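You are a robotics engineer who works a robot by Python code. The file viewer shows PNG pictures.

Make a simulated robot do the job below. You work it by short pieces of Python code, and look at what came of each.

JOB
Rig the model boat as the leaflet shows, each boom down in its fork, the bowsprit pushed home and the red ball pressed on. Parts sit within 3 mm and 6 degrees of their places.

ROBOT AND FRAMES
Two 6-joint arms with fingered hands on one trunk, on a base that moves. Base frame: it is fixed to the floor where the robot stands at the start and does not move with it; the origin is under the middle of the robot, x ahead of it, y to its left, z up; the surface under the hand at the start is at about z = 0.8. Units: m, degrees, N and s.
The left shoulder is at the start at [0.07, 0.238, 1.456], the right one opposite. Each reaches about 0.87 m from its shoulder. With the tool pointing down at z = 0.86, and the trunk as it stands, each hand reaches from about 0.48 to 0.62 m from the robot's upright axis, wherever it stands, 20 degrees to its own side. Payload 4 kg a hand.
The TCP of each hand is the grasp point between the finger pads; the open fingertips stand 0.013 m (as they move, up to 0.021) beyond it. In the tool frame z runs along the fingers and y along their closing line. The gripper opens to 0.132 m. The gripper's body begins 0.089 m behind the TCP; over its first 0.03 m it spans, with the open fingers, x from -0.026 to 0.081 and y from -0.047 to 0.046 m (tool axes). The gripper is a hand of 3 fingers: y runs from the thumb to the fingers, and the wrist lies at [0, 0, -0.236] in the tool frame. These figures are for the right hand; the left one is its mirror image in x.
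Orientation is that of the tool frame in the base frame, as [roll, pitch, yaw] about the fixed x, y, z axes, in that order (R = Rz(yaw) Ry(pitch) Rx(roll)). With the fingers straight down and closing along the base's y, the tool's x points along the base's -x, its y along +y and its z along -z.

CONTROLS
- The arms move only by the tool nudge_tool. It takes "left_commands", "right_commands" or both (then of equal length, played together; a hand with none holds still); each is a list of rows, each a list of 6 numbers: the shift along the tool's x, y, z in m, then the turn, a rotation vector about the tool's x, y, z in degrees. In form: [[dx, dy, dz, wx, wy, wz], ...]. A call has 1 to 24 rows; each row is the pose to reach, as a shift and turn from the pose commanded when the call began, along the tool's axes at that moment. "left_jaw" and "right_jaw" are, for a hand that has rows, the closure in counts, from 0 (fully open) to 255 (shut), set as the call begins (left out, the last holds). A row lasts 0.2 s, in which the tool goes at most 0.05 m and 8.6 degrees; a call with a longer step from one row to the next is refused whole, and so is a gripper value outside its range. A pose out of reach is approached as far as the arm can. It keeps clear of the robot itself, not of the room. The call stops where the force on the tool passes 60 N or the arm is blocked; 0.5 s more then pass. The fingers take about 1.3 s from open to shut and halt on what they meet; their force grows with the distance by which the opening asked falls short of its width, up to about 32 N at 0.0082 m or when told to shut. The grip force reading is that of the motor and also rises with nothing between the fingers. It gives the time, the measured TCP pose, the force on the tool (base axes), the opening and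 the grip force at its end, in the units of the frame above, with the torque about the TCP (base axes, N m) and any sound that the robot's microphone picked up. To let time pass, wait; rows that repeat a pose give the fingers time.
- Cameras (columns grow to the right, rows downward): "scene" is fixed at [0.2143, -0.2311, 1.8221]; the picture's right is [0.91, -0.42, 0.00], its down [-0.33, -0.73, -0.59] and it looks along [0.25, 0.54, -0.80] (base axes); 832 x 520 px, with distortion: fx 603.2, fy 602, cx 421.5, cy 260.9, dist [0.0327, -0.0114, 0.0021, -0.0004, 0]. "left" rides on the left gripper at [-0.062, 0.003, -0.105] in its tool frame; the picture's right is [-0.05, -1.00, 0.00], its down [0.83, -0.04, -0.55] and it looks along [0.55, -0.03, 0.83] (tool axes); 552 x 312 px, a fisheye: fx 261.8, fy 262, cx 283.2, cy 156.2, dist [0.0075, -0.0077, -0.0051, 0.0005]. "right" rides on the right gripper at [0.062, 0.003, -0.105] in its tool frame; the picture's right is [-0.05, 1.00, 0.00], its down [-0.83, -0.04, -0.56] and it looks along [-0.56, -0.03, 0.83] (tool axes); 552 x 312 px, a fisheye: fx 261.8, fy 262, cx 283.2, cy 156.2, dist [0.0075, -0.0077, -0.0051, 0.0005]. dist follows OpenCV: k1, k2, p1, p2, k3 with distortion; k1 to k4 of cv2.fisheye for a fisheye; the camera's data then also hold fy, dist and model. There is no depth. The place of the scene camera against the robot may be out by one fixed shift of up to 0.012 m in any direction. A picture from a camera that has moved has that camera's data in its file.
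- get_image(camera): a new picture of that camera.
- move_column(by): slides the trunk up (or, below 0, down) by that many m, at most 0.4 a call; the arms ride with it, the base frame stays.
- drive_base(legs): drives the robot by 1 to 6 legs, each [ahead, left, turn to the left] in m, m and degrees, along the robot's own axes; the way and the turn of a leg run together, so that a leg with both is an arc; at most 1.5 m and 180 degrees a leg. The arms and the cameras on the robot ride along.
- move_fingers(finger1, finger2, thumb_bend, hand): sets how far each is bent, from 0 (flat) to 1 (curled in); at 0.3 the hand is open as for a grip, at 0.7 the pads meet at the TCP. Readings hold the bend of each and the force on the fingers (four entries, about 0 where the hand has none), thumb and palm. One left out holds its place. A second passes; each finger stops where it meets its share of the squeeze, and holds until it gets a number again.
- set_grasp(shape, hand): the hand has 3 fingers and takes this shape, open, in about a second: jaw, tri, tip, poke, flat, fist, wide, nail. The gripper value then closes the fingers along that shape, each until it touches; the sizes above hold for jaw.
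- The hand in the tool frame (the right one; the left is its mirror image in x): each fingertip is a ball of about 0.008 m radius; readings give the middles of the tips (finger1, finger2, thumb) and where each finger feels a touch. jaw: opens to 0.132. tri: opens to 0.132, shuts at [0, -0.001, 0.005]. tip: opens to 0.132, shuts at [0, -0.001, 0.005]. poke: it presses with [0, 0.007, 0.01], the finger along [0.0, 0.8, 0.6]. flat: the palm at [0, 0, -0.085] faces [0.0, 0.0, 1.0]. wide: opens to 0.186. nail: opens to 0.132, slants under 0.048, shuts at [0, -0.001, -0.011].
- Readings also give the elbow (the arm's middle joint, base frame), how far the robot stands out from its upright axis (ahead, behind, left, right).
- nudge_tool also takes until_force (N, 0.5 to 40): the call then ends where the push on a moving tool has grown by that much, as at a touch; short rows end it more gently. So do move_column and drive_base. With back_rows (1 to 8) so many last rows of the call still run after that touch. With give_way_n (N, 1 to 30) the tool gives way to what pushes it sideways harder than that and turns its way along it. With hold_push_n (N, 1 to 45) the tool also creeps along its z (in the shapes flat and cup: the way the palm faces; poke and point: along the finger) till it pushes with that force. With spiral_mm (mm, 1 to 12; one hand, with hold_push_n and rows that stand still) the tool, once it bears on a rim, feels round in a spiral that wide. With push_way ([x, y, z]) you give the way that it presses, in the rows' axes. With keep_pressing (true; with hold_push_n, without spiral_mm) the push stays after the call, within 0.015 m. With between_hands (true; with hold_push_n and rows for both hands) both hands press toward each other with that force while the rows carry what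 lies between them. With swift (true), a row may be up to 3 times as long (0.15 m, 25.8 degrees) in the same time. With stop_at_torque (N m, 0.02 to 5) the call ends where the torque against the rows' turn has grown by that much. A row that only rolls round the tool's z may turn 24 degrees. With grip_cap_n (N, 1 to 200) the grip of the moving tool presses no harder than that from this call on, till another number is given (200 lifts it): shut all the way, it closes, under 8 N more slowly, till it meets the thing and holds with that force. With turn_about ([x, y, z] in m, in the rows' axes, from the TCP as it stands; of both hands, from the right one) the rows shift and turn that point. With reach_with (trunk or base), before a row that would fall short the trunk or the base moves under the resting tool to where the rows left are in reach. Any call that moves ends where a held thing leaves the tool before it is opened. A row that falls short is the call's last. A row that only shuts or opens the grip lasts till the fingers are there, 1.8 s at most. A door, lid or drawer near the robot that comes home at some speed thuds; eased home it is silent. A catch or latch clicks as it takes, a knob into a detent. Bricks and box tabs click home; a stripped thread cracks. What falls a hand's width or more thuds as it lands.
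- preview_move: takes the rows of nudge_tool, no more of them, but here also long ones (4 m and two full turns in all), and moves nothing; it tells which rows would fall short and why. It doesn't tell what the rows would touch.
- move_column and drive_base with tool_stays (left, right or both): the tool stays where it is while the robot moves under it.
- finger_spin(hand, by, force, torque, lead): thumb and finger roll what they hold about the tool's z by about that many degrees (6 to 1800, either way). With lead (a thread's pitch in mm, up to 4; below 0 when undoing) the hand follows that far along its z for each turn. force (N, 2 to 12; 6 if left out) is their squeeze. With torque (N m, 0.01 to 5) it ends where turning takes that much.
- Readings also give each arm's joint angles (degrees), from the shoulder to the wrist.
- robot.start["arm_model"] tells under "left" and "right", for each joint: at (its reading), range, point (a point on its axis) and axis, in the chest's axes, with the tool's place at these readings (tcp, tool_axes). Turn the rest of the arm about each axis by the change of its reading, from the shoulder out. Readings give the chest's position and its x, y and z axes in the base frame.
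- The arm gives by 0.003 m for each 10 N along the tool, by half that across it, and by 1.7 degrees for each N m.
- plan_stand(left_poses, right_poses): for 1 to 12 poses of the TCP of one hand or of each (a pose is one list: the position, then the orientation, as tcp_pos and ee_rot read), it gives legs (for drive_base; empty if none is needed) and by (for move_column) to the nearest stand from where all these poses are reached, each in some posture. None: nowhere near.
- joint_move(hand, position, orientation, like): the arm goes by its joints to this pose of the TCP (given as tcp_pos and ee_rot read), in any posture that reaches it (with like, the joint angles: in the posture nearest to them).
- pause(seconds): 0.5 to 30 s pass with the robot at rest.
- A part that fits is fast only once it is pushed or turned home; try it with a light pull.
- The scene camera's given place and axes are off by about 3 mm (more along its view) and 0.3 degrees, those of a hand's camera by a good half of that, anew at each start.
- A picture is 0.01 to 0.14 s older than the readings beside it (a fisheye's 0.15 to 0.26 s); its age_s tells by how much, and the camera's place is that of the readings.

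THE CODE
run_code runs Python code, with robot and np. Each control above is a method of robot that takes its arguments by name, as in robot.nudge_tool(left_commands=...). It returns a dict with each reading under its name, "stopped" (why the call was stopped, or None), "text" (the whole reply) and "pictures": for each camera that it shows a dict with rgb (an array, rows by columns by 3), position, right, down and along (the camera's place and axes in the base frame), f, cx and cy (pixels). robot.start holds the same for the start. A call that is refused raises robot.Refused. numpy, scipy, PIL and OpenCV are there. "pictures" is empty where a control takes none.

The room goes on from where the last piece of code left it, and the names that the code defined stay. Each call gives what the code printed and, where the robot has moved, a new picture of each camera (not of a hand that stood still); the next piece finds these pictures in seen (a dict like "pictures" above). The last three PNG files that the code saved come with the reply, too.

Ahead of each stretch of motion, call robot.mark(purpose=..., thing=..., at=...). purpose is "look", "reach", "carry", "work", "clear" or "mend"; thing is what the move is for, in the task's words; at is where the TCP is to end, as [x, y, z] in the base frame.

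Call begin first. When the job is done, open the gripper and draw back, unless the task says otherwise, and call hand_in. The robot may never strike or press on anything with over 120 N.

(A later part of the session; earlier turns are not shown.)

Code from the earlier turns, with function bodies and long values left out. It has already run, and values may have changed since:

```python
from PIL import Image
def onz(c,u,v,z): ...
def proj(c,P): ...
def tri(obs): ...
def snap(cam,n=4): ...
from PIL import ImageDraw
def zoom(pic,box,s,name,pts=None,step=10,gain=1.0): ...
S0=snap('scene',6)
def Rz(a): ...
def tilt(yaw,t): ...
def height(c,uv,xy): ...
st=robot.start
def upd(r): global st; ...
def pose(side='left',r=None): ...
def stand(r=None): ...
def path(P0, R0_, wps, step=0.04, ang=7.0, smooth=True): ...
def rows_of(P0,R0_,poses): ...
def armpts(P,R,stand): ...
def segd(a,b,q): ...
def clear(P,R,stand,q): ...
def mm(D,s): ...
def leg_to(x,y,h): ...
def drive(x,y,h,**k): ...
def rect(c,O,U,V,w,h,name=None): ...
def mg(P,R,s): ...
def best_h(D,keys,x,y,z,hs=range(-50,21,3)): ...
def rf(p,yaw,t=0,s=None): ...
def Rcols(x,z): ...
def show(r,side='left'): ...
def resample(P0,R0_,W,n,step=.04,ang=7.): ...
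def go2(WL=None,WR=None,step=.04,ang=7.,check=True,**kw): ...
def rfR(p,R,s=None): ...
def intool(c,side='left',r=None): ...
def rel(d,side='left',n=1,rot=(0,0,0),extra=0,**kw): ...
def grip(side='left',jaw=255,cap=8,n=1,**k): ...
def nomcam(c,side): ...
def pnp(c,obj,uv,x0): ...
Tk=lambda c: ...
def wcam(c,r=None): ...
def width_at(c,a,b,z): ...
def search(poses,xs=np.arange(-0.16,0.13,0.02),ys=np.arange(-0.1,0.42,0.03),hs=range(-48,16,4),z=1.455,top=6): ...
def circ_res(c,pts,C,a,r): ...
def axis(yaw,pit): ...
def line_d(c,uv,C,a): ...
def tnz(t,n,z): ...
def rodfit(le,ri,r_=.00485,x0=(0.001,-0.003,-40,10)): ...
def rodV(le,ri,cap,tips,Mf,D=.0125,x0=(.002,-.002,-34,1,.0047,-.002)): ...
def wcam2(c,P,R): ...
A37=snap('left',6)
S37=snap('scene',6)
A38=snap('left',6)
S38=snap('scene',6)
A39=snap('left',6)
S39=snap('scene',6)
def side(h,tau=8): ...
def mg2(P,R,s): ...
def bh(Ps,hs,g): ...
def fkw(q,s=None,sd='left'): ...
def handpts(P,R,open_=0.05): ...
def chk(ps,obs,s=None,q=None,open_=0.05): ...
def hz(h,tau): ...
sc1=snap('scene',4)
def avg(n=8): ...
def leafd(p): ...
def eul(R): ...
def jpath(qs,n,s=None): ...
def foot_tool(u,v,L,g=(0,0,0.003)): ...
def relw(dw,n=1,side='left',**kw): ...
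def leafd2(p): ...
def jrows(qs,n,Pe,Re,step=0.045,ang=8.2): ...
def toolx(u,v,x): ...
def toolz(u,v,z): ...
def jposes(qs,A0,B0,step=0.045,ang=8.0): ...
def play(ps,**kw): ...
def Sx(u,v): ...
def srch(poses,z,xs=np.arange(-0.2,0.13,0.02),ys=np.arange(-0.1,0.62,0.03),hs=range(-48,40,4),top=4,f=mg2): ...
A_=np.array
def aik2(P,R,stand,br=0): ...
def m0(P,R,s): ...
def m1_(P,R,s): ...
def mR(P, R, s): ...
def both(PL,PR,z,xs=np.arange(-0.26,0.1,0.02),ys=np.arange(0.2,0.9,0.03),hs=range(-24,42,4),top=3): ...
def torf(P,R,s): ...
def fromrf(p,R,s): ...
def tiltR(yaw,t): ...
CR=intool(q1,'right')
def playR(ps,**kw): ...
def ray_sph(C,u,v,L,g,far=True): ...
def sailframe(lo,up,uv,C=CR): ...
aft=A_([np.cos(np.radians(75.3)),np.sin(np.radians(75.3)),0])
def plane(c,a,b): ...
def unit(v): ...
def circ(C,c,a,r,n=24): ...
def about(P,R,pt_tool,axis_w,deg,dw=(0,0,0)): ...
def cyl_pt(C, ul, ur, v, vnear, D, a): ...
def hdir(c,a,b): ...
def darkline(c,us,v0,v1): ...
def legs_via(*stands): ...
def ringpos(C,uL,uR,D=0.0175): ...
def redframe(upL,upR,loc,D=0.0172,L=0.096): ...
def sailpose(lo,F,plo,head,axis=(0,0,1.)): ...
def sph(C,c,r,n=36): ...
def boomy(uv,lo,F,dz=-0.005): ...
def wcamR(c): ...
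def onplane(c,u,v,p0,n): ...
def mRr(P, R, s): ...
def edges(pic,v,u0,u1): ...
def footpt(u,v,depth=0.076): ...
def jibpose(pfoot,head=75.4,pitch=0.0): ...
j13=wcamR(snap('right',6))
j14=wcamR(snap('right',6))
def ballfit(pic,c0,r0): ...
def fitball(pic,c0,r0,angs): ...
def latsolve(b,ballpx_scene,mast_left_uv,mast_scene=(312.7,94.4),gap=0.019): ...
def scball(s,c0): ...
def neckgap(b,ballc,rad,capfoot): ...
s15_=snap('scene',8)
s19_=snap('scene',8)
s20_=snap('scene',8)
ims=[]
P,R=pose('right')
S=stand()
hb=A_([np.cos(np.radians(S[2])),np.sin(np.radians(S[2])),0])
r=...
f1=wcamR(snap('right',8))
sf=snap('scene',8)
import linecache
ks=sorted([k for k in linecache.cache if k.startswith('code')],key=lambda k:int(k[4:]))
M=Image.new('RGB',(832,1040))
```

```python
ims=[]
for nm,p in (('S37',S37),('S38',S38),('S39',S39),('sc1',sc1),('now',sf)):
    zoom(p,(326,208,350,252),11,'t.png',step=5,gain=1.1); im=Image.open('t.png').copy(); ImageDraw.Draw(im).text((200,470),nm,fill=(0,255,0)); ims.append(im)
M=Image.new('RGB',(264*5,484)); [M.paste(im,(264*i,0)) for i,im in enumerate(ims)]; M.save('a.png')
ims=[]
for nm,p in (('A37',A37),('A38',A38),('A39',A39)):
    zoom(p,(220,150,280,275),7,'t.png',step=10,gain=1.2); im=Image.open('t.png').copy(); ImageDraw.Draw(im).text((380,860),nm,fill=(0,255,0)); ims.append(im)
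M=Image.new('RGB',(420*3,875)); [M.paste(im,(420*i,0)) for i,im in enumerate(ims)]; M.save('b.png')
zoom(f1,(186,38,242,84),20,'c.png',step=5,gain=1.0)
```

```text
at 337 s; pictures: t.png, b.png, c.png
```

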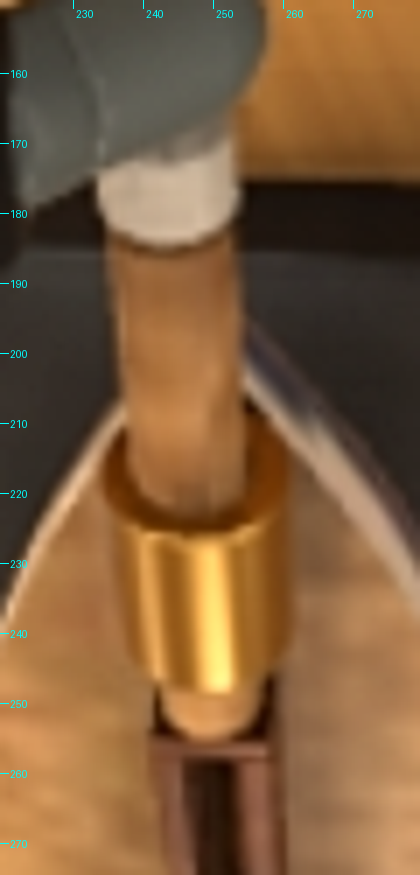

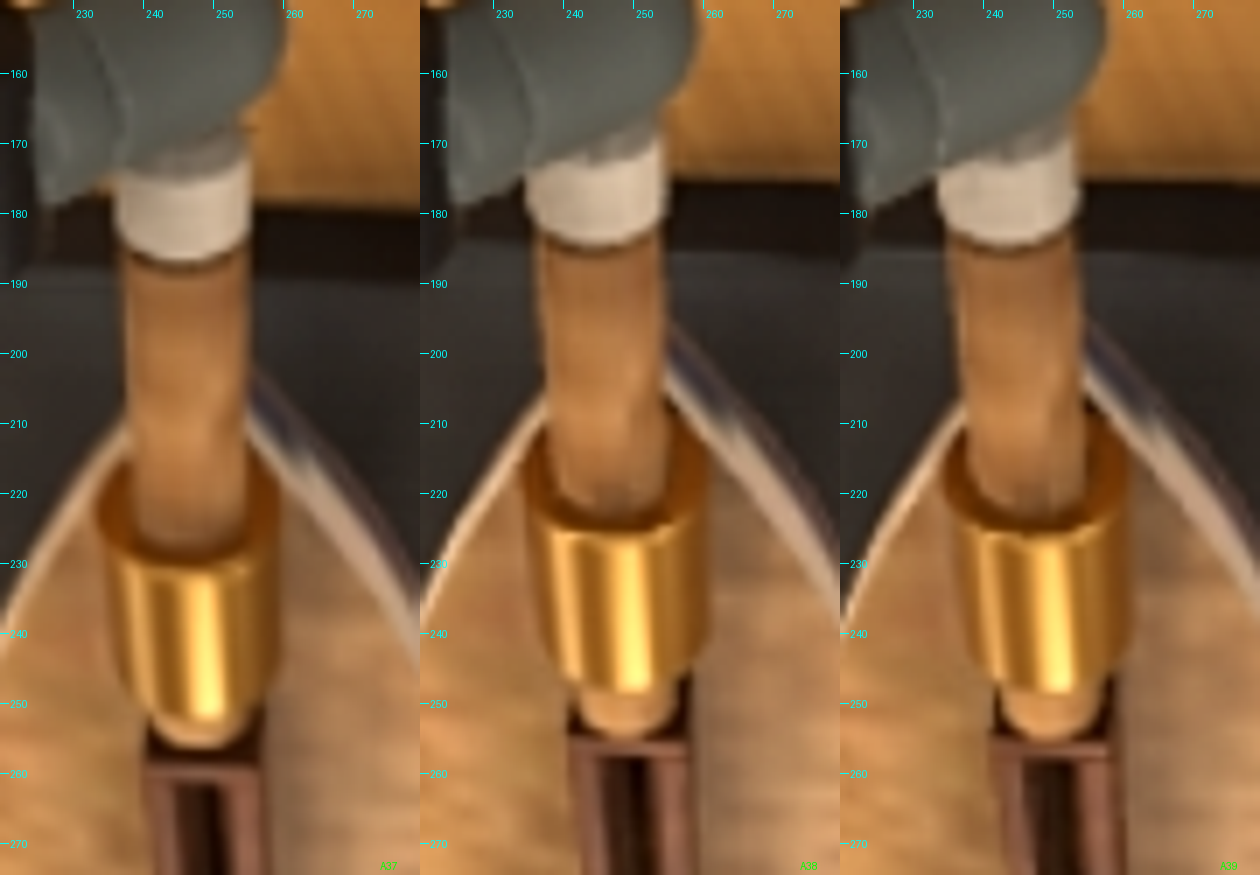

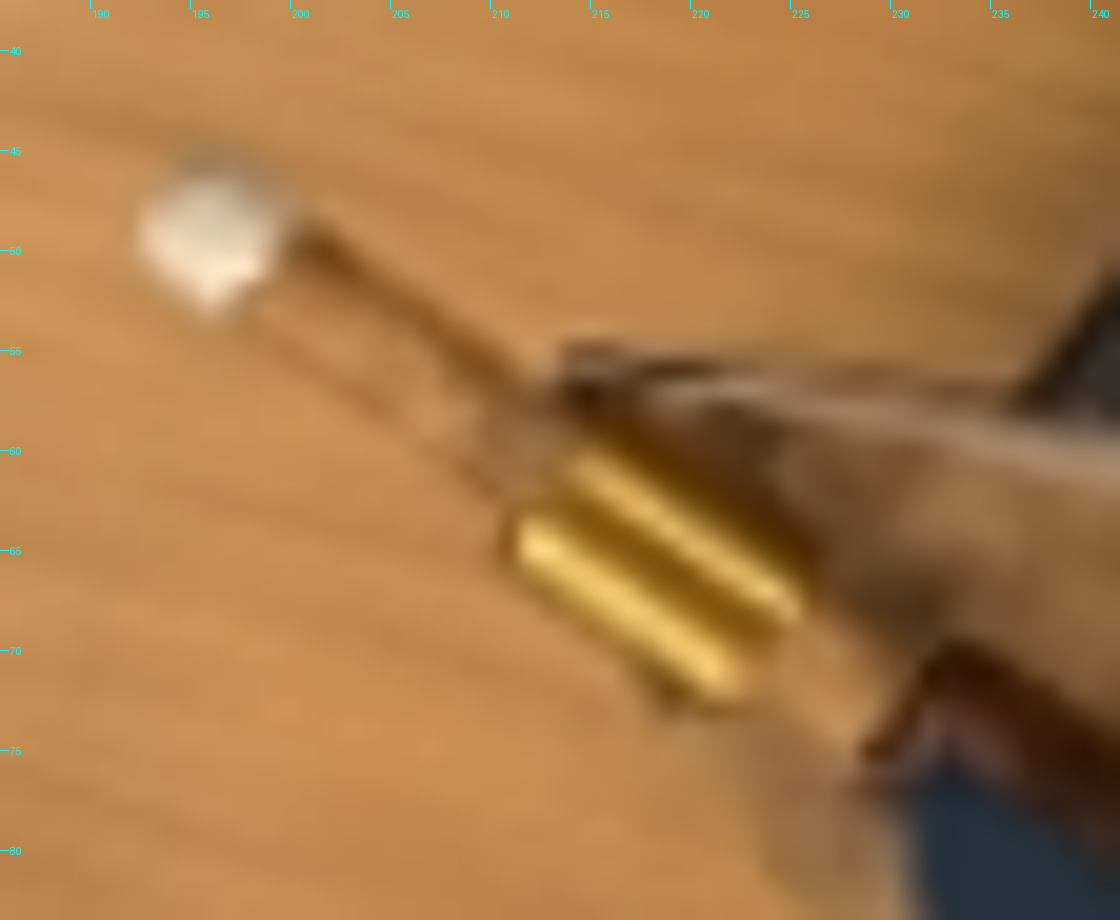

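```python
capc=tri([(f1,196.3,49.5),(j14,292.1,212.7),Sx(338.1,243.0)]); tube=tri([(f1,218.3,65.3),(j14,288.6,165.2),Sx(335.7,223.8)]); print(capc,tube,sep='\n')
print('tip end from above',onz(j14,292.4,218.2,capc[0][2]),onz(j13,295,304.5,capc[0][2]))
S=stand(); TIP=onz(j14,292.4,218.2,capc[0][2])
for t in (0,-10,-20):
    Rk=tilt(-104.7,t); Pk=TIP-aft*0.008-Rk@A_([-0.012,0.016,-0.011]); print(t,Pk,mRr(Pk,Rk,S),mRr(Pk-aft*0.015,Rk,S))
Rk=tilt(-104.7,0); Pk=TIP-aft*0.008-Rk@A_([-0.012,0.016,-0.011]); Pk0=Pk-aft*0.015
P,R=pose('right')
WR=[(A_([0.315,0.48,1.03]),Rz(30)@R),(Pk0+[-0.003,0,0.035],Rk),(Pk0,Rk)]
ps=path(P,R,WR,0.03,6); print(len(ps),robot.preview_move(right_commands=rows_of(P,R,ps))['text'],[round(mRr(p,r_,S)) for p,r_ in ps])
```

```text
(array([0.3636, 0.4954, 0.8887]), [array([2.1, 0.5]), array([1.5, 3.8]), array([-0.1, -0.4])])
(array([0.3741, 0.5376, 0.8952]), [array([2. , 1.7]), array([1. , 4.8]), array([-0.4, -0.2])])
tip end from above [0.362  0.4943 0.8887] [0.3611 0.4922 0.8887]
0 [0.3724 0.4708 0.8777] 17.795417075622755 17.692925194010993
-10 [0.373  0.4729 0.8758] 16.38525373610543 16.000214026811218
-20 [0.3736 0.4752 0.8743] 12.75923966656217 11.958152416367493
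12 right hand would fall short: row 1, 2, 3, 4 (row 1: the arm can't take that pose from this posture; short by 0.011 m and 1.0 degrees; another posture of the arm reaches the last pose; with reach_with the robot looks for a place from which the rows are in reach)
right fingertips at the last pose, as now bent (base frame): [[0.294, 0.463, 0.872], [0.3, 0.487, 0.872], [0.441, 0.437, 0.873]] [-99, -99, -99, -99, 12, 18, 24, 29, 31, 27, 22, 18]
at 337 s; pictures: scene
```

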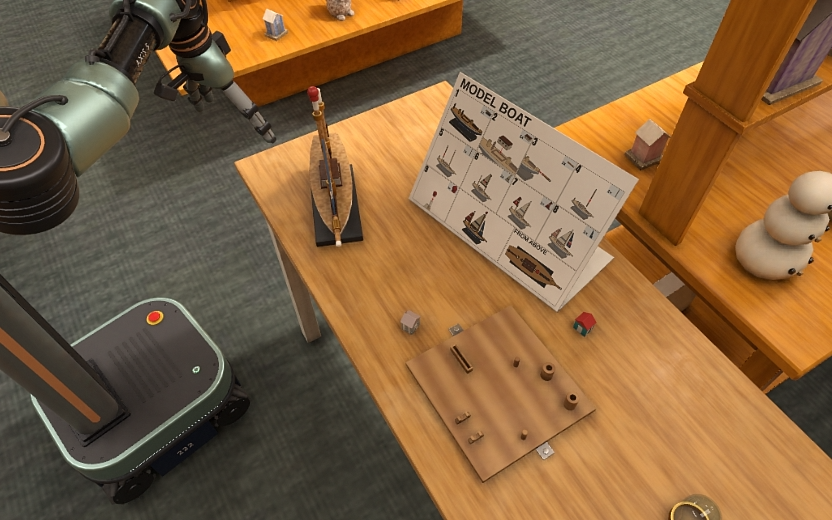

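```python
TIP=A_([0.3618,0.4925,0.8885])
Pk=TIP-aft*0.008-Rk@A_([-0.012,0.016,-0.011]); Pk0=Pk-aft*0.016
P,R=pose('right')
WR=[(A_([0.28,0.565,1.07]),Rz(12)@R),(A_([0.335,0.48,0.97]),Rz(35)@R),(Pk0+[-0.002,0,0.03],Rk),(Pk0,Rk)]
ps=path(P,R,WR,0.03,6); pv=robot.preview_move(right_commands=rows_of(P,R,ps))['text']; print(len(ps),pv,[round(mRr(p,r_,S)) for p,r_ in ps])
if 'every row' in pv:
    robot.mark(purpose='reach',thing='bowsprit',at=Pk0.tolist())
    r=playR(ps,right_jaw=245,grip_cap_n=9); print(r['right_fingertips'])
    k1=wcamR(snap('right',6)); sk1=snap('scene',6)
    zoom(k1,(230,70,400,260),5,'a.png',step=10,gain=1.2); zoom(sk1,(300,200,380,290),10,'b.png',step=5)
```

```text
12 every row is in reach
right fingertips at the last pose, as now bent (base frame): [[0.293, 0.461, 0.872], [0.299, 0.484, 0.872], [0.441, 0.435, 0.872]] [15, 19, 23, 26, 26, 27, 28, 30, 32, 27, 22, 18]
right stopped None t 339.7 pos [0.3659, 0.4545, 0.8743] rot [179.8, 0.1, -104.7] F [0.3, 0.1, -0.1]  M [0.02, 0.02, -0.01] w 0.0067 gf 0.1
   q [16.9, 31.4, 0.0, 50.4, 31.7, -72.9, -166.9] stand (-0.2238, 0.8017, 18.8, 1.483) ff [0.0, 0.0, 0.0, 0.0, 0.1, 0.1] {}
[[0.0123, 0.0093, -0.0125], [-0.0127, 0.0102, -0.011], [-0.0006, -0.013, -0.0138]]
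at 340 s; pictures: scene, right, a.png, b.png
```

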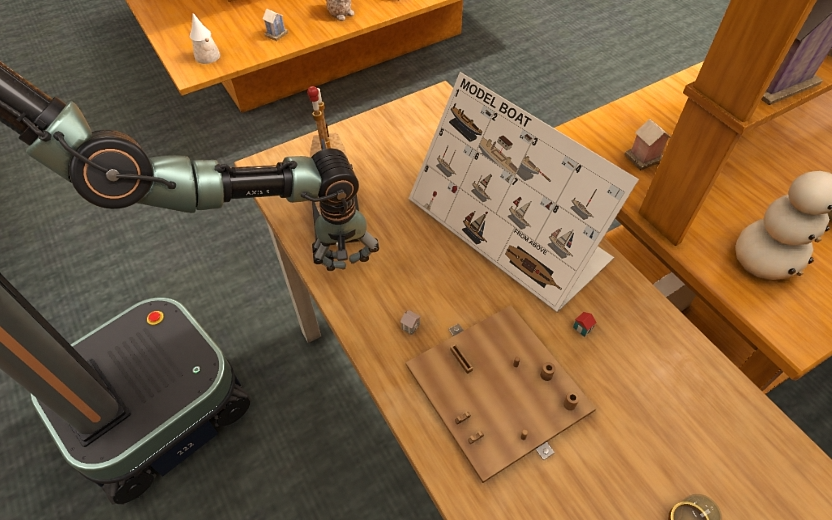

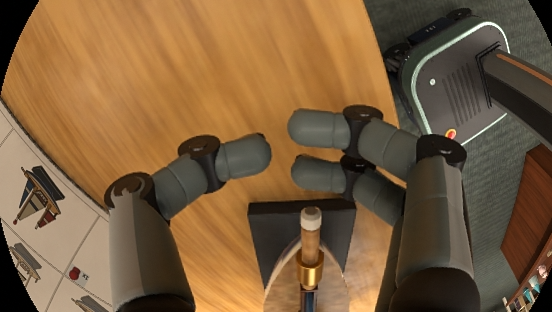

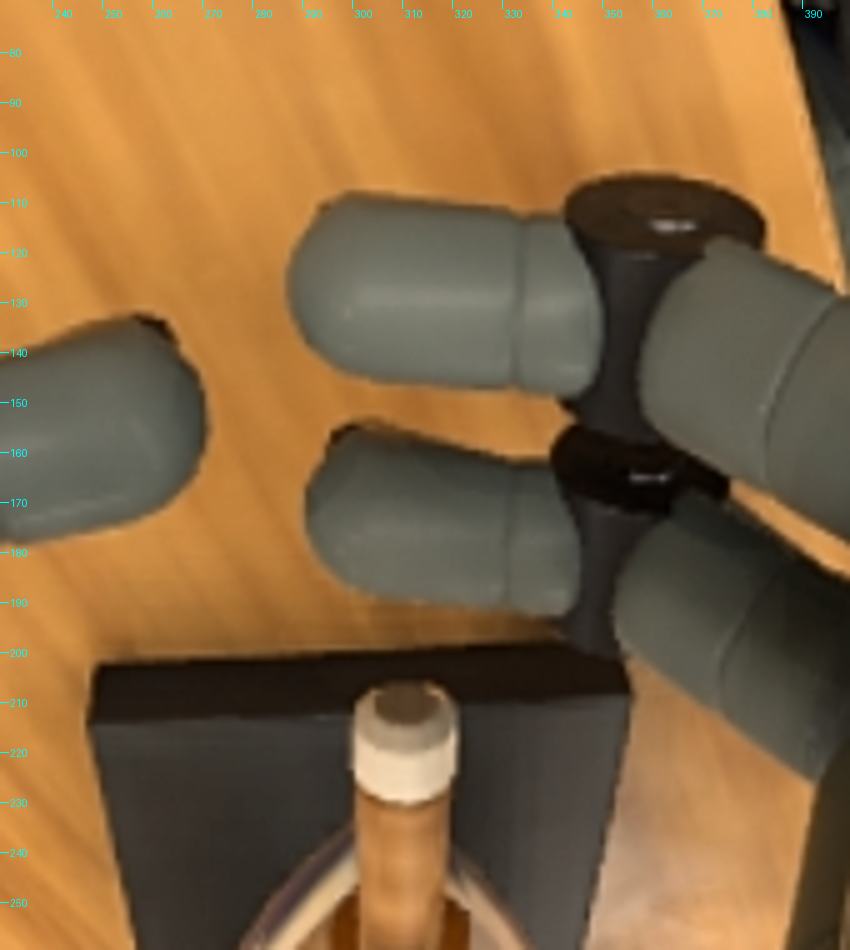

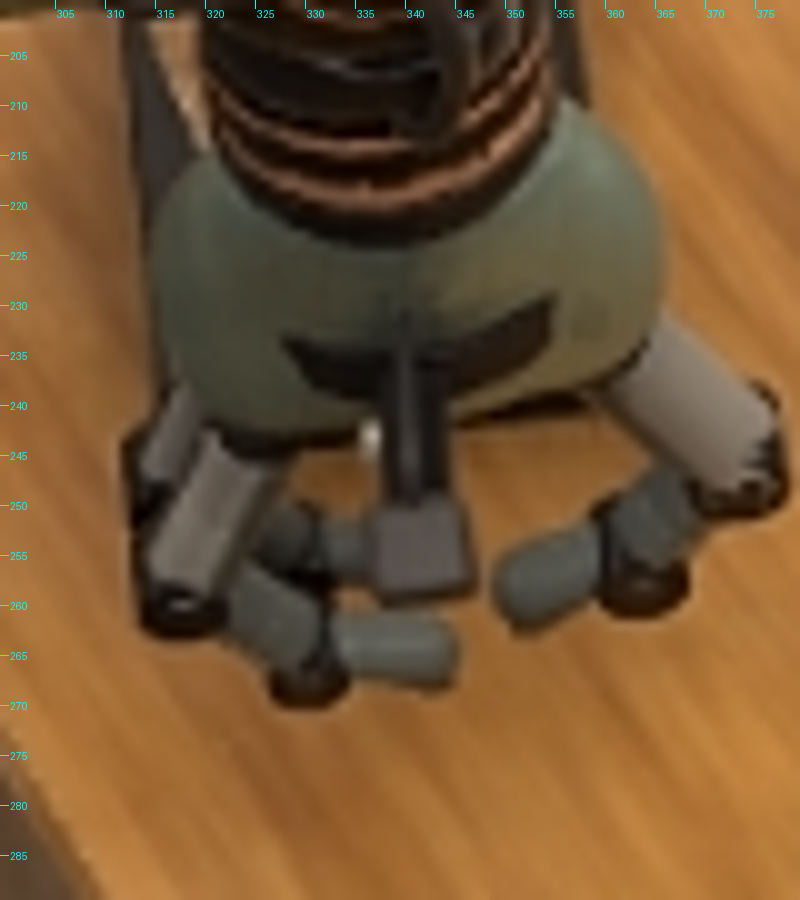

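```python
P,R=pose('right')
for D in (0.010,0.0104,0.0108): print(D,ringpos(CR,(300.1,221),(321.2,220),D))
print('wood',ringpos(CR,(300.6,233),(319.7,232),0.010))
tp=tri([(k1,311,210.2),(j14,292.4,218.2)]); print(tp,R.T@(tp[0]-P))
tp2=tri([(k1,311,210.2),(f1,193.8,47.6)]); print(tp2,R.T@(tp2[0]-P))
print('finger2 axis px',proj(CR,A_([[-0.0102,0.010,-0.009],[-0.0102,0.016,-0.0095]])))
```

```text
0.01 [-0.03    0.0098 -0.0201]
0.0104 [-0.0337  0.0101 -0.0168]
0.0108 [-0.0374  0.0104 -0.0134]
wood [-0.0443  0.0101 -0.0157]
(array([0.3634, 0.4938, 0.8802]), [array([ 2.3, -0.3]), array([ 1.2, -0.2])]) [-0.0374  0.0124 -0.0058]
(array([0.3635, 0.487 , 0.8868]), [array([ 0., -0.]), array([-0.,  0.])]) [-0.0308  0.0106 -0.0124]
finger2 axis px [[309.9341 173.1642]
 [323.0573 173.238 ]]
at 340 s; pictures: none, as the robot has not moved
```

```python
xs=[0.004,0.008,0.011,0.0125,0.014,0.0155,0.017,0.0185,0.020,0.0215,0.023]
rows=[[-x,-0.0045*min(1,(i+1)/2),-0.0035*min(1,(i+1)/2),0,0,0] for i,x in enumerate(xs)]
pv=robot.preview_move(right_commands=rows)['text']; print(pv)
if 'every row' in pv:
    robot.mark(purpose='work',thing='bowsprit',at=(P+R@A_(rows[5][:3])).tolist())
    r=upd(robot.nudge_tool(right_commands=rows,until_force=14)); show(r,'right'); print('moved',R.T@(pose('right')[0]-P),r.get('heard'))
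    k2=wcamR(snap('right',6)); sk2=snap('scene',6)
    zoom(k2,(240,140,380,312),5.5,'a.png',step=10,gain=1.2)
```

```text
every row is in reach
right fingertips at the last pose, as now bent (base frame): [[0.366, 0.465, 0.892], [0.372, 0.489, 0.891], [0.391, 0.471, 0.893]]
right stopped None t 342.3 pos [0.3777, 0.4689, 0.8789] rot [179.6, -0.3, -104.5] F [-3.1, -10.0, 1.1]  M [0.14, -0.01, 0.2] w 0.005 gf 0.1
   q [19.8, 29.5, 0.0, 49.2, 28.7, -74.1, -166.3] stand (-0.2238, 0.8016, 18.8, 1.4822) ff [0.0, 10.6, 0.0, 0.0, 0.1, 0.0] {'right_touch': [None, [-0.0174, 0.0183, -0.0114], None]}
moved [-0.0169 -0.0077 -0.0046] None
at 342 s; pictures: scene, right, a.png
```

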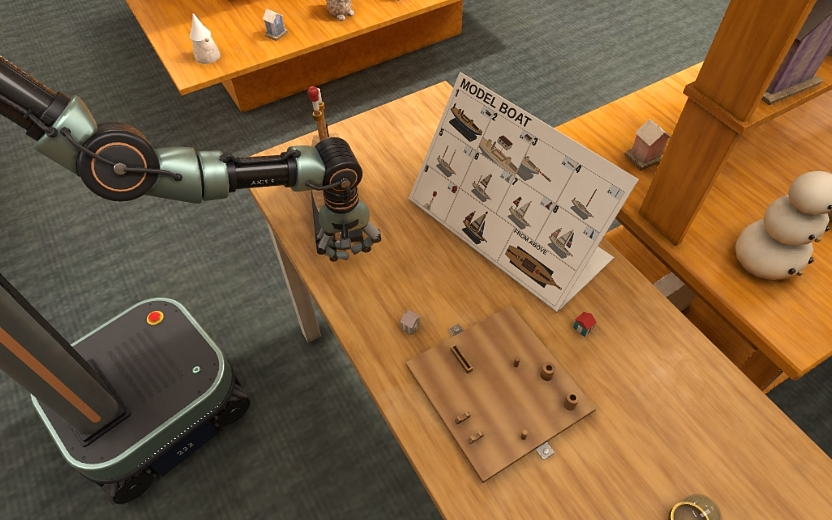

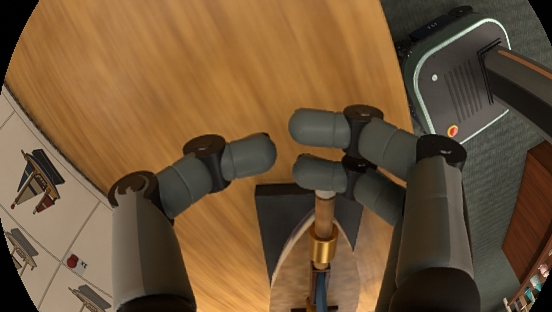

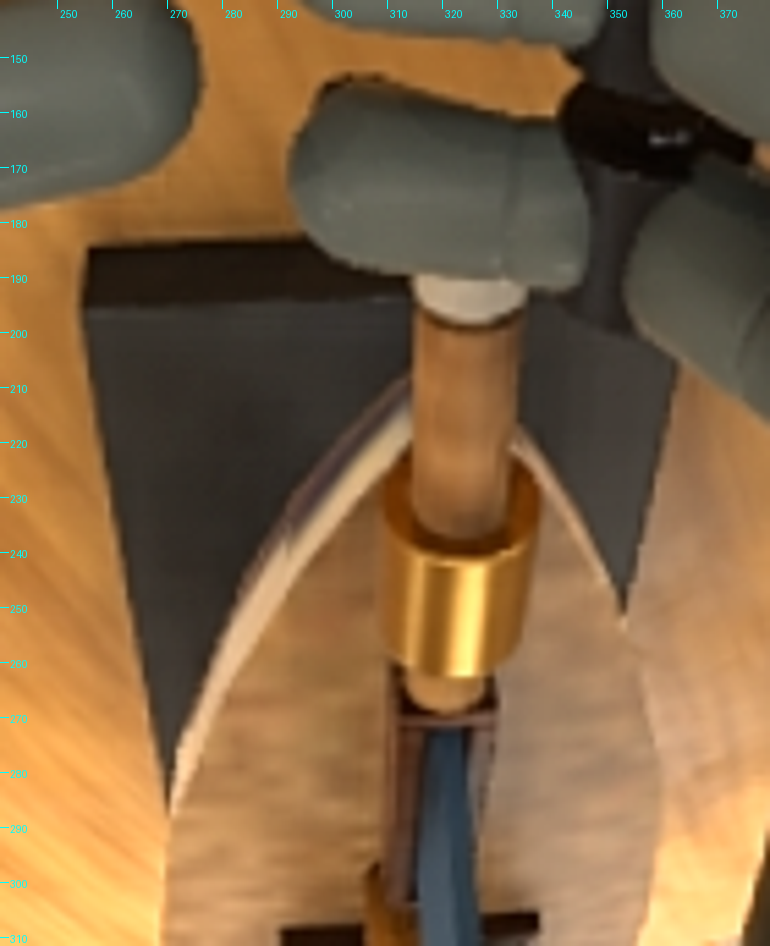

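```python
P2,R2=pose('right')
r=upd(robot.nudge_tool(right_commands=[[-0.0012*(i+1),0,0,0,0,0] for i in range(4)],until_force=7)); show(r,'right'); print('moved',R2.T@(pose('right')[0]-P2),r.get('heard'))
k3=wcamR(snap('right',6)); zoom(k3,(240,140,380,312),5.5,'a.png',step=10,gain=1.2)
```

```text
right stopped None t 343.3 pos [0.3772, 0.4729, 0.8795] rot [179.6, -0.2, -104.4] F [-3.3, -9.9, 2.1]  M [0.14, 0.01, 0.19] w 0.005 gf 0.0
   q [20.1, 29.2, 0.0, 49.0, 28.4, -74.2, -166.2] stand (-0.2238, 0.8017, 18.8, 1.4822) ff [0.1, 10.7, 0.0, 0.0, 0.1, 0.1] {'right_touch': [None, [-0.0169, 0.0181, -0.011], None]}
moved [-0.0037  0.0015 -0.0006] None
at 343 s; pictures: scene, right, a.png
```

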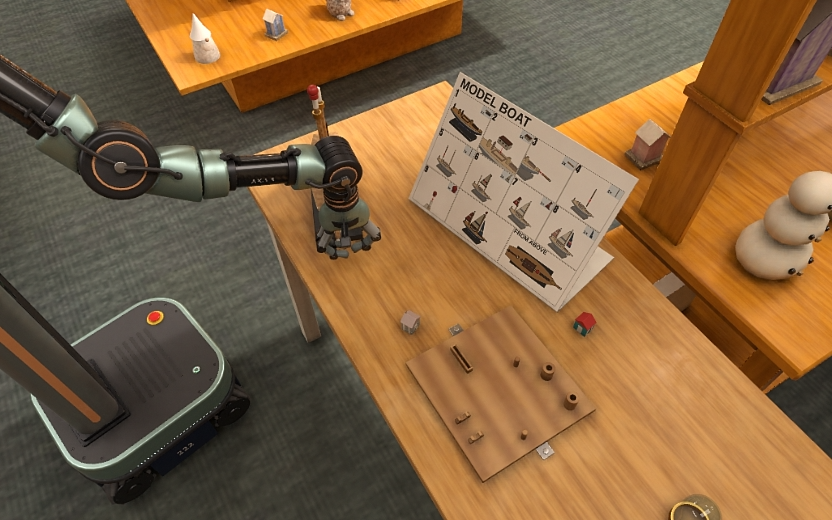

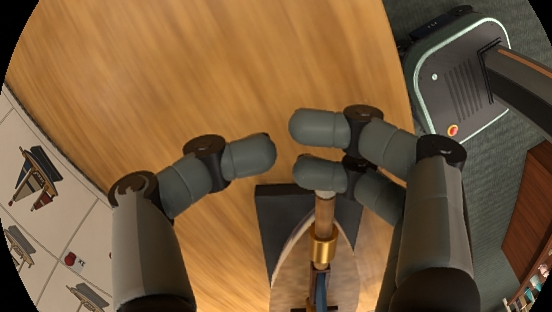

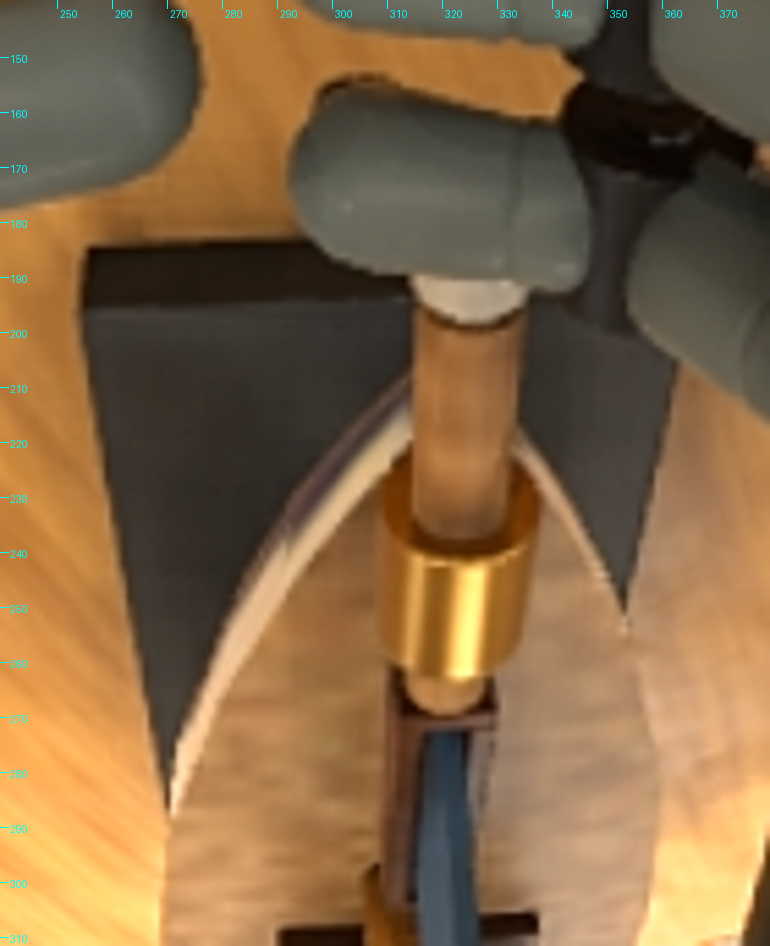

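```python
P,R=pose('right')
robot.mark(purpose='clear',thing='bowsprit',at=(P+R@A_([0.018,0,0])).tolist())
r=rel([0.021,0,0],'right',n=3)
k4=wcamR(snap('right',8)); sk4=snap('scene',6)
ims=[]
for nm,p,box in (('k1',k1,(285,200,340,312)),('k3',k3,(295,180,350,292)),('k4',k4,(295,200,350,312))):
    zoom(p,box,8,'t.png',step=5,gain=1.2); im=Image.open('t.png').copy(); ImageDraw.Draw(im).text((400,880),nm,fill=(0,255,0)); ims.append(im)
M=Image.new('RGB',(440*3,896)); [M.paste(im,(440*i,0)) for i,im in enumerate(ims)]; M.save('a.png')
```

```text
right stopped None t 344.4 pos [0.3736, 0.459, 0.8784] rot [179.9, 0.1, -104.7] F [-0.3, -0.1, -0.5]  M [0.02, 0.0, 0.0] w 0.0043 gf 0.0
   q [18.6, 30.9, 0.0, 49.6, 30.6, -73.6, -166.8] stand (-0.2238, 0.8018, 18.8, 1.4825) ff [0.0, 0.1, 0.0, 0.1, 0.1, 0.0] {}
at 344 s; pictures: scene, right, t.png, a.png
```

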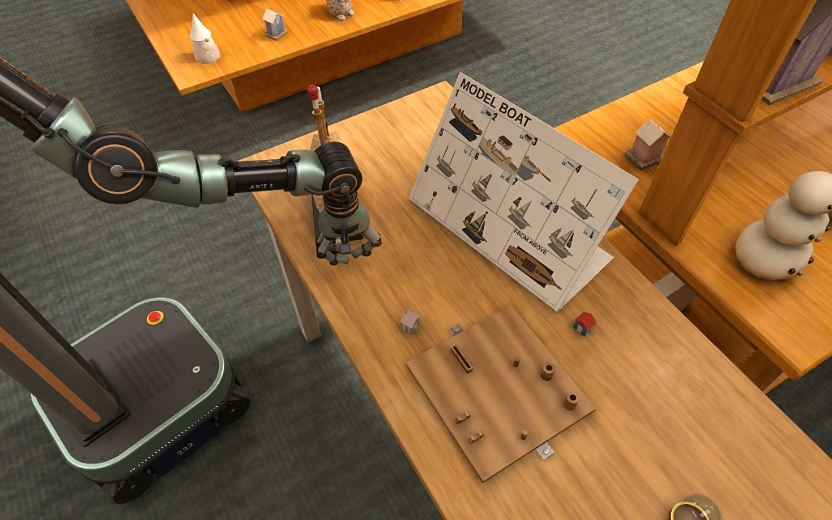

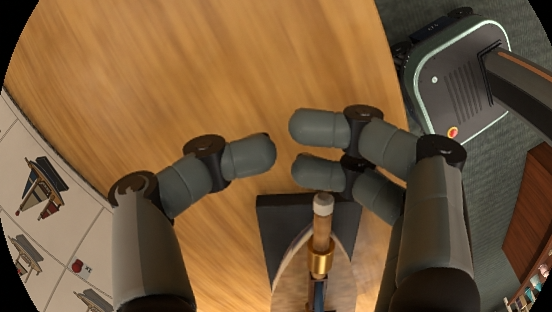

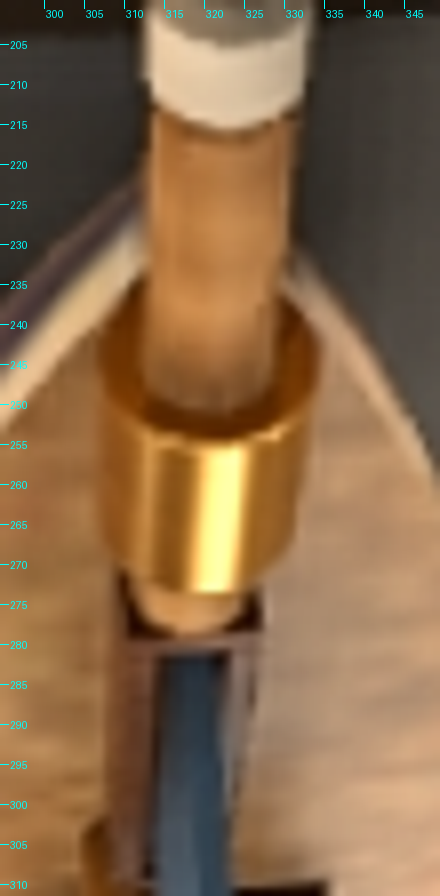

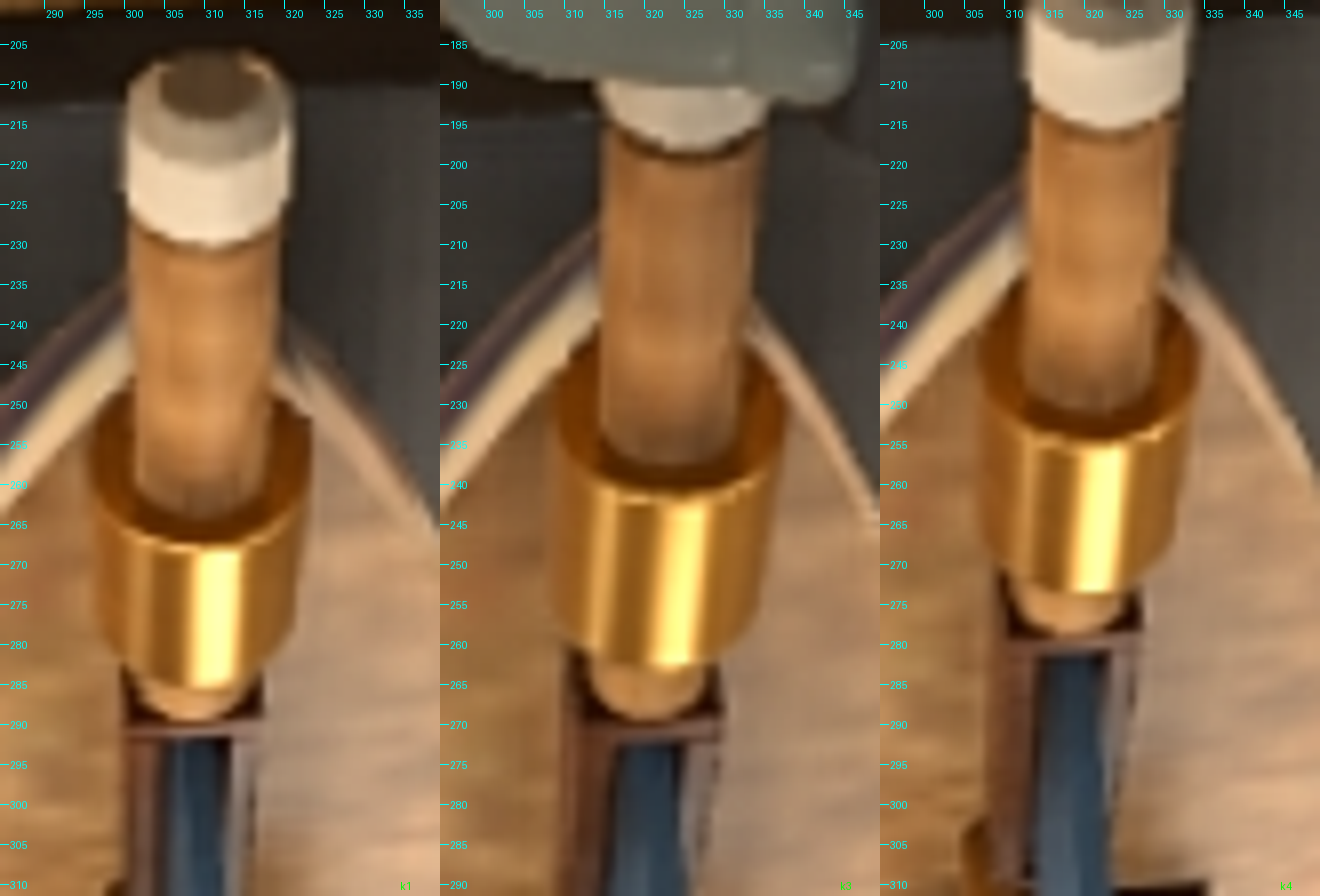

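```python
P,R=pose('right'); S=stand()
Pe=A_([0.235,0.545,1.05]); Re=tilt(-155,-20)
WR=[(P-aft*0.008+[0,0,0.04],R),(A_([0.315,0.47,0.985]),tilt(-125,-7)),(Pe,Re)]
ps=path(P,R,WR,0.03,6); pv=robot.preview_move(right_commands=rows_of(P,R,ps))['text']; print(len(ps),pv,[round(mRr(p,r_,S)) for p,r_ in ps])
if 'every row' in pv:
    robot.mark(purpose='clear',thing='bowsprit',at=Pe.tolist())
    r=playR(ps,right_jaw=0,grip_cap_n=200)
    f2=wcamR(snap('right',8)); sf2=snap('scene',8)
    Image.fromarray(f2['rgb'][::-1,::-1]).resize((1656,936),Image.BICUBIC).save('a.png')
    ims=[]
    for p in (sf,sf2):
        zoom(p,(295,75,370,250),5.5,'t.png',step=10,gain=1.1); ims.append(Image.open('t.png').copy())
    M=Image.new('RGB',(824,962)); [M.paste(im,(412*i,0)) for i,im in enumerate(ims)]; M.save('b.png')
```

```text
11 right hand would fall short: row 10, 11 (row 10: the arm can't take that pose from this posture; short by 0.02 m and 5.0 degrees; the last pose is in reach with the trunk moved by -0.45 m; with reach_with the robot looks for a place from which the rows are in reach)
right fingertips at the last pose, as now bent (base frame): [[0.218, 0.548, 1.058], [0.239, 0.558, 1.065], [0.237, 0.533, 1.063]] [21, 25, 29, 32, 28, 24, 19, 13, -99, -99, -99]
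at 344 s; pictures: scene
```

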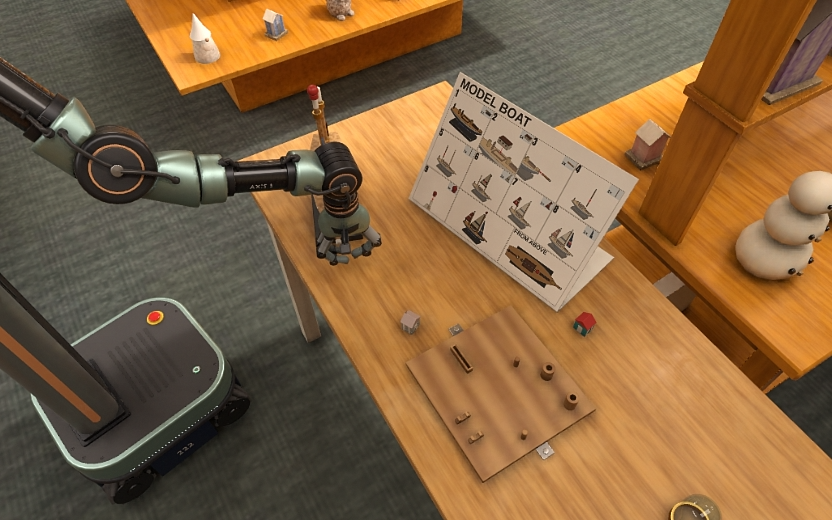

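```python
best=None
for Pe,t in [(A_([0.235,0.545,1.03]),-5),(A_([0.24,0.55,1.04]),-5),(A_([0.235,0.545,1.04]),0)]:
    Re=tilt(-150,t); WR=[(P-aft*0.008+[0,0,0.04],R),(A_([0.315,0.47,0.98]),tilt(-125,t/2)),(Pe,Re)]
    ps=path(P,R,WR,0.03,6); m=min(mRr(p,r_,S) for p,r_ in ps); print(Pe,t,m)
    if best is None and m>8: best=(Pe,ps)
Pe,ps=best
robot.mark(purpose='clear',thing='bowsprit',at=Pe.tolist())
r=playR(ps,right_jaw=0,grip_cap_n=200)
f2=wcamR(snap('right',8)); sf2=snap('scene',8)
Image.fromarray(f2['rgb'][::-1,::-1]).resize((1656,936),Image.BICUBIC).save('a.png')
ims=[]
for p in (sf,sf2):
    zoom(p,(295,75,370,250),5.5,'t.png',step=10,gain=1.1); ims.append(Image.open('t.png').copy())
M=Image.new('RGB',(824,962)); [M.paste(im,(412*i,0)) for i,im in enumerate(ims)]; M.save('b.png')
```

```text
[0.235 0.545 1.03 ] -5 20.65470673293989
[0.24 0.55 1.04] -5 20.69095650661414
[0.235 0.545 1.04 ] 0 20.451255165880667
right stopped None t 346.9 pos [0.2352, 0.5423, 1.0314] rot [-179.8, 4.9, -149.9] F [0.6, -0.1, -0.1]  M [-0.03, -0.02, 0.0] w 0.1306 gf 0.0
   q [-19.9, 55.1, 0.0, 118.6, 49.3, -82.8, -78.2] stand (-0.2238, 0.8017, 18.8, 1.4831) ff [0.0, 0.0, 0.0, 0.0, 0.0, 0.0] {}
at 347 s; pictures: scene, right, a.png, t.png, b.png
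```

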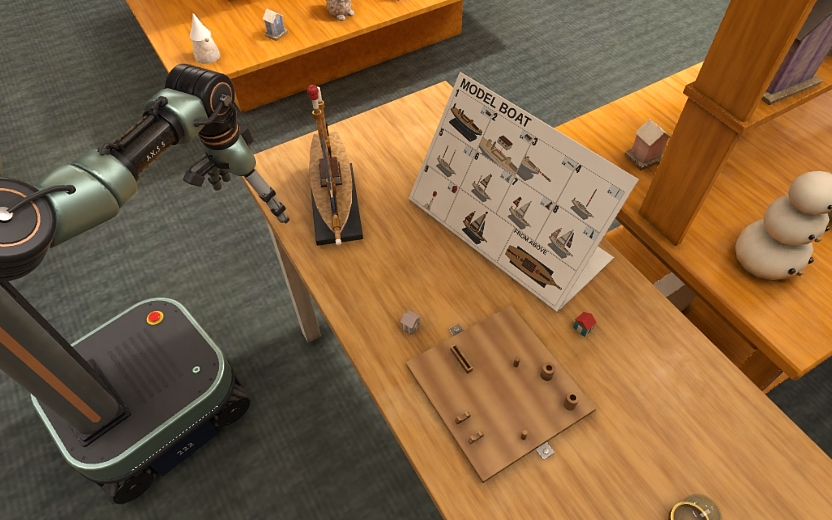

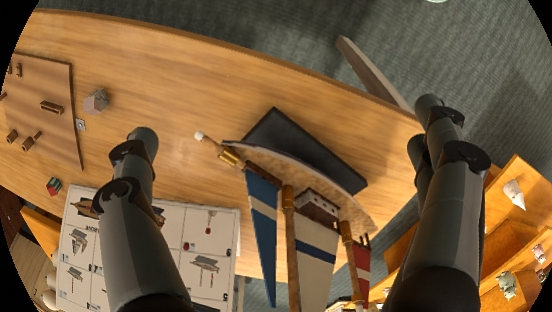

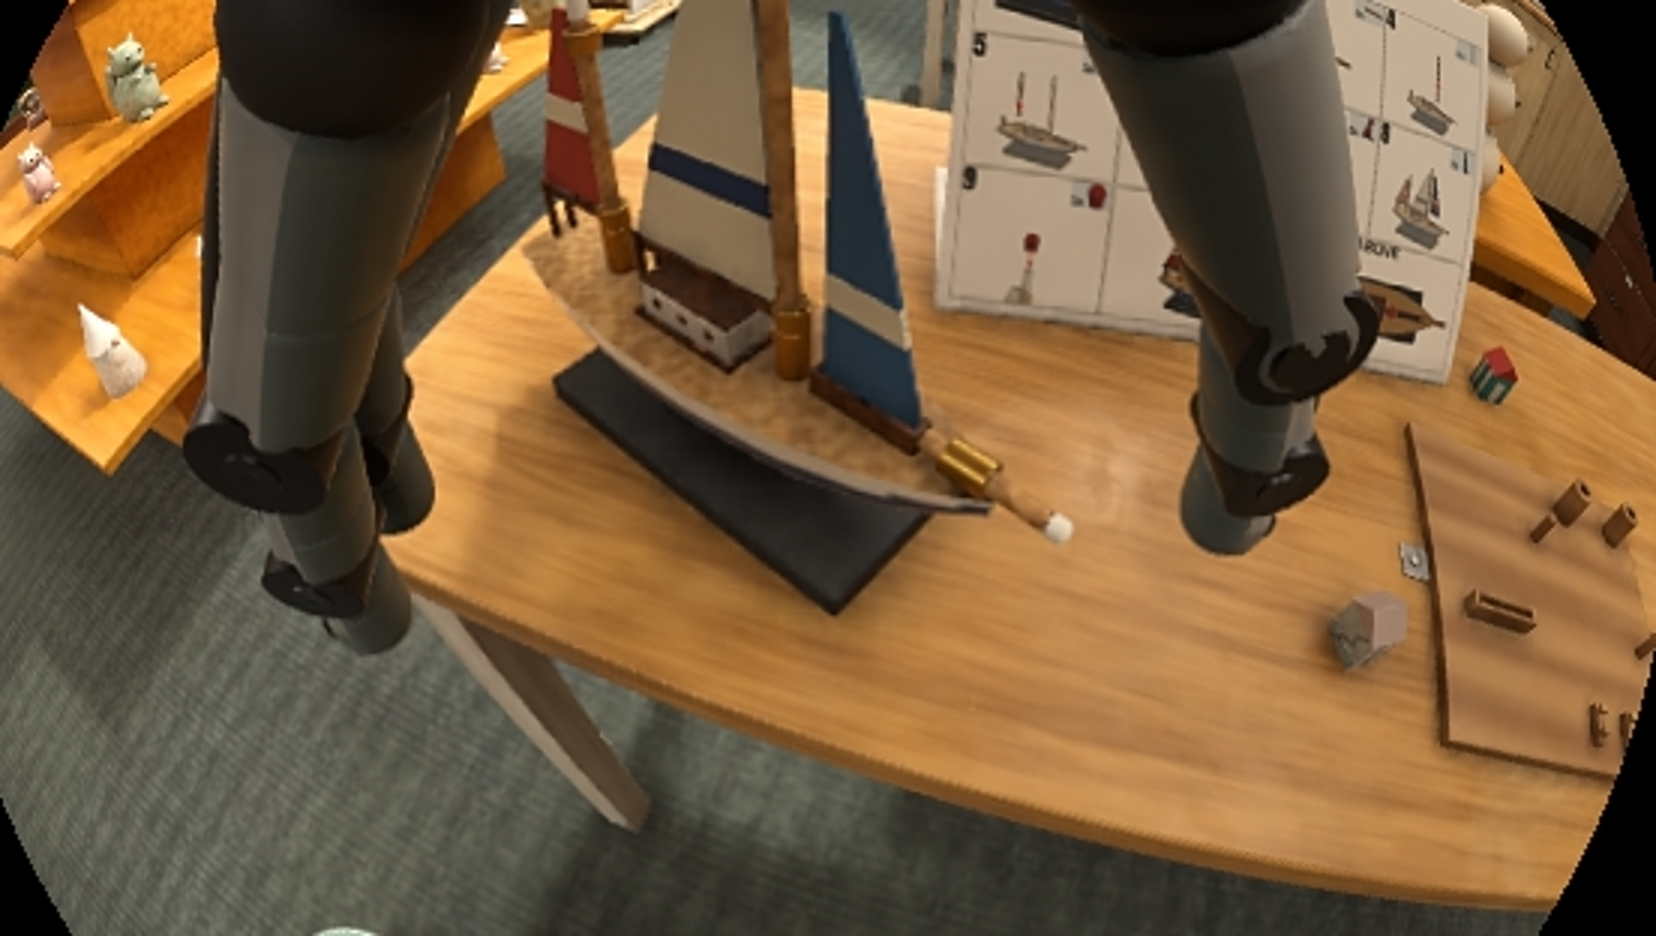

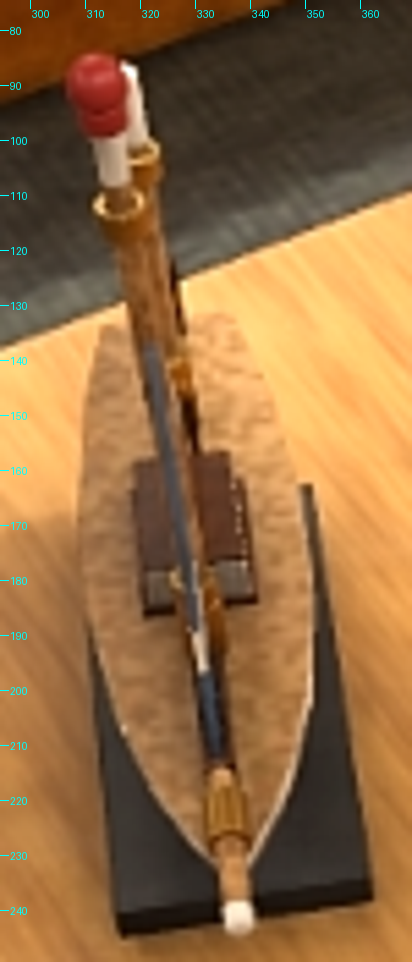

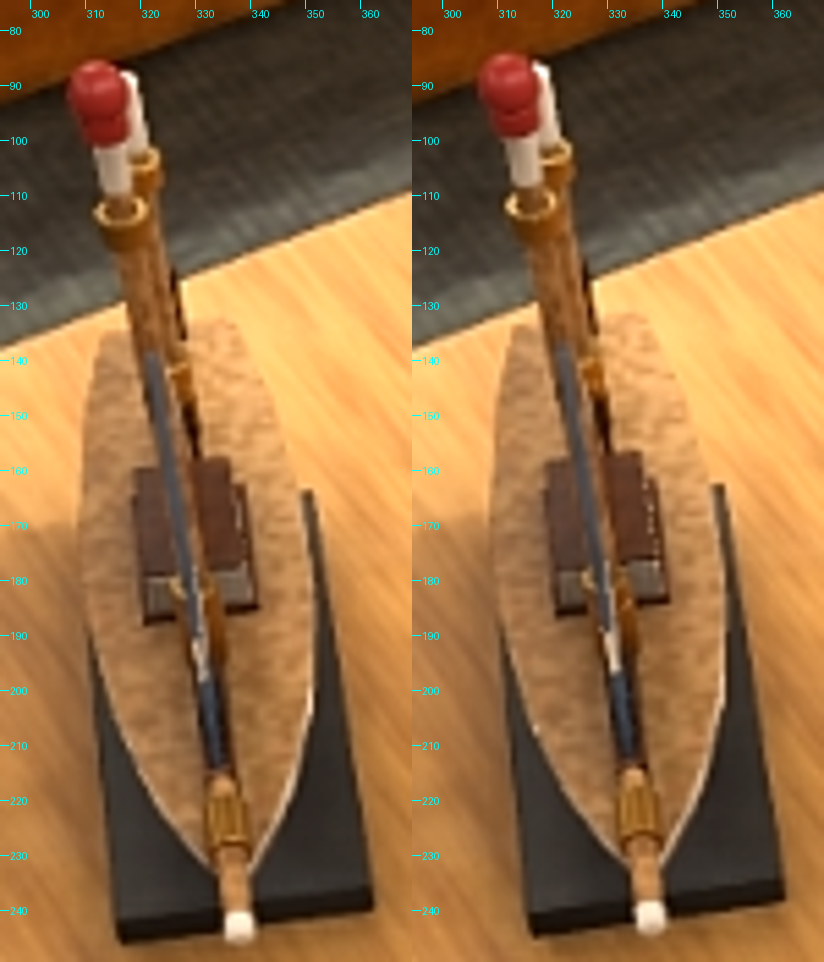

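```python
im=Image.fromarray(np.clip(f2['rgb']*1.25,0,255).astype(np.uint8)[::-1,::-1])
im.crop((170,35,330,170)).resize((1440,1215),Image.LANCZOS).save('a.png')
print('boat shift',onz(*Sx(316.3,244.6),0.80)-onz(*Sx(316.4,245.7),0.80))
print(st['left_width'],st['right_width'],st['left_tcp_pos'],st['right_tcp_pos'])
```

```text
boat shift [0.0008 0.0029 0.    ]
0.0392 0.1306 [0.0119, 1.3083, 1.0857] [0.2352, 0.5423, 1.0314]
at 347 s; pictures: a.png
```

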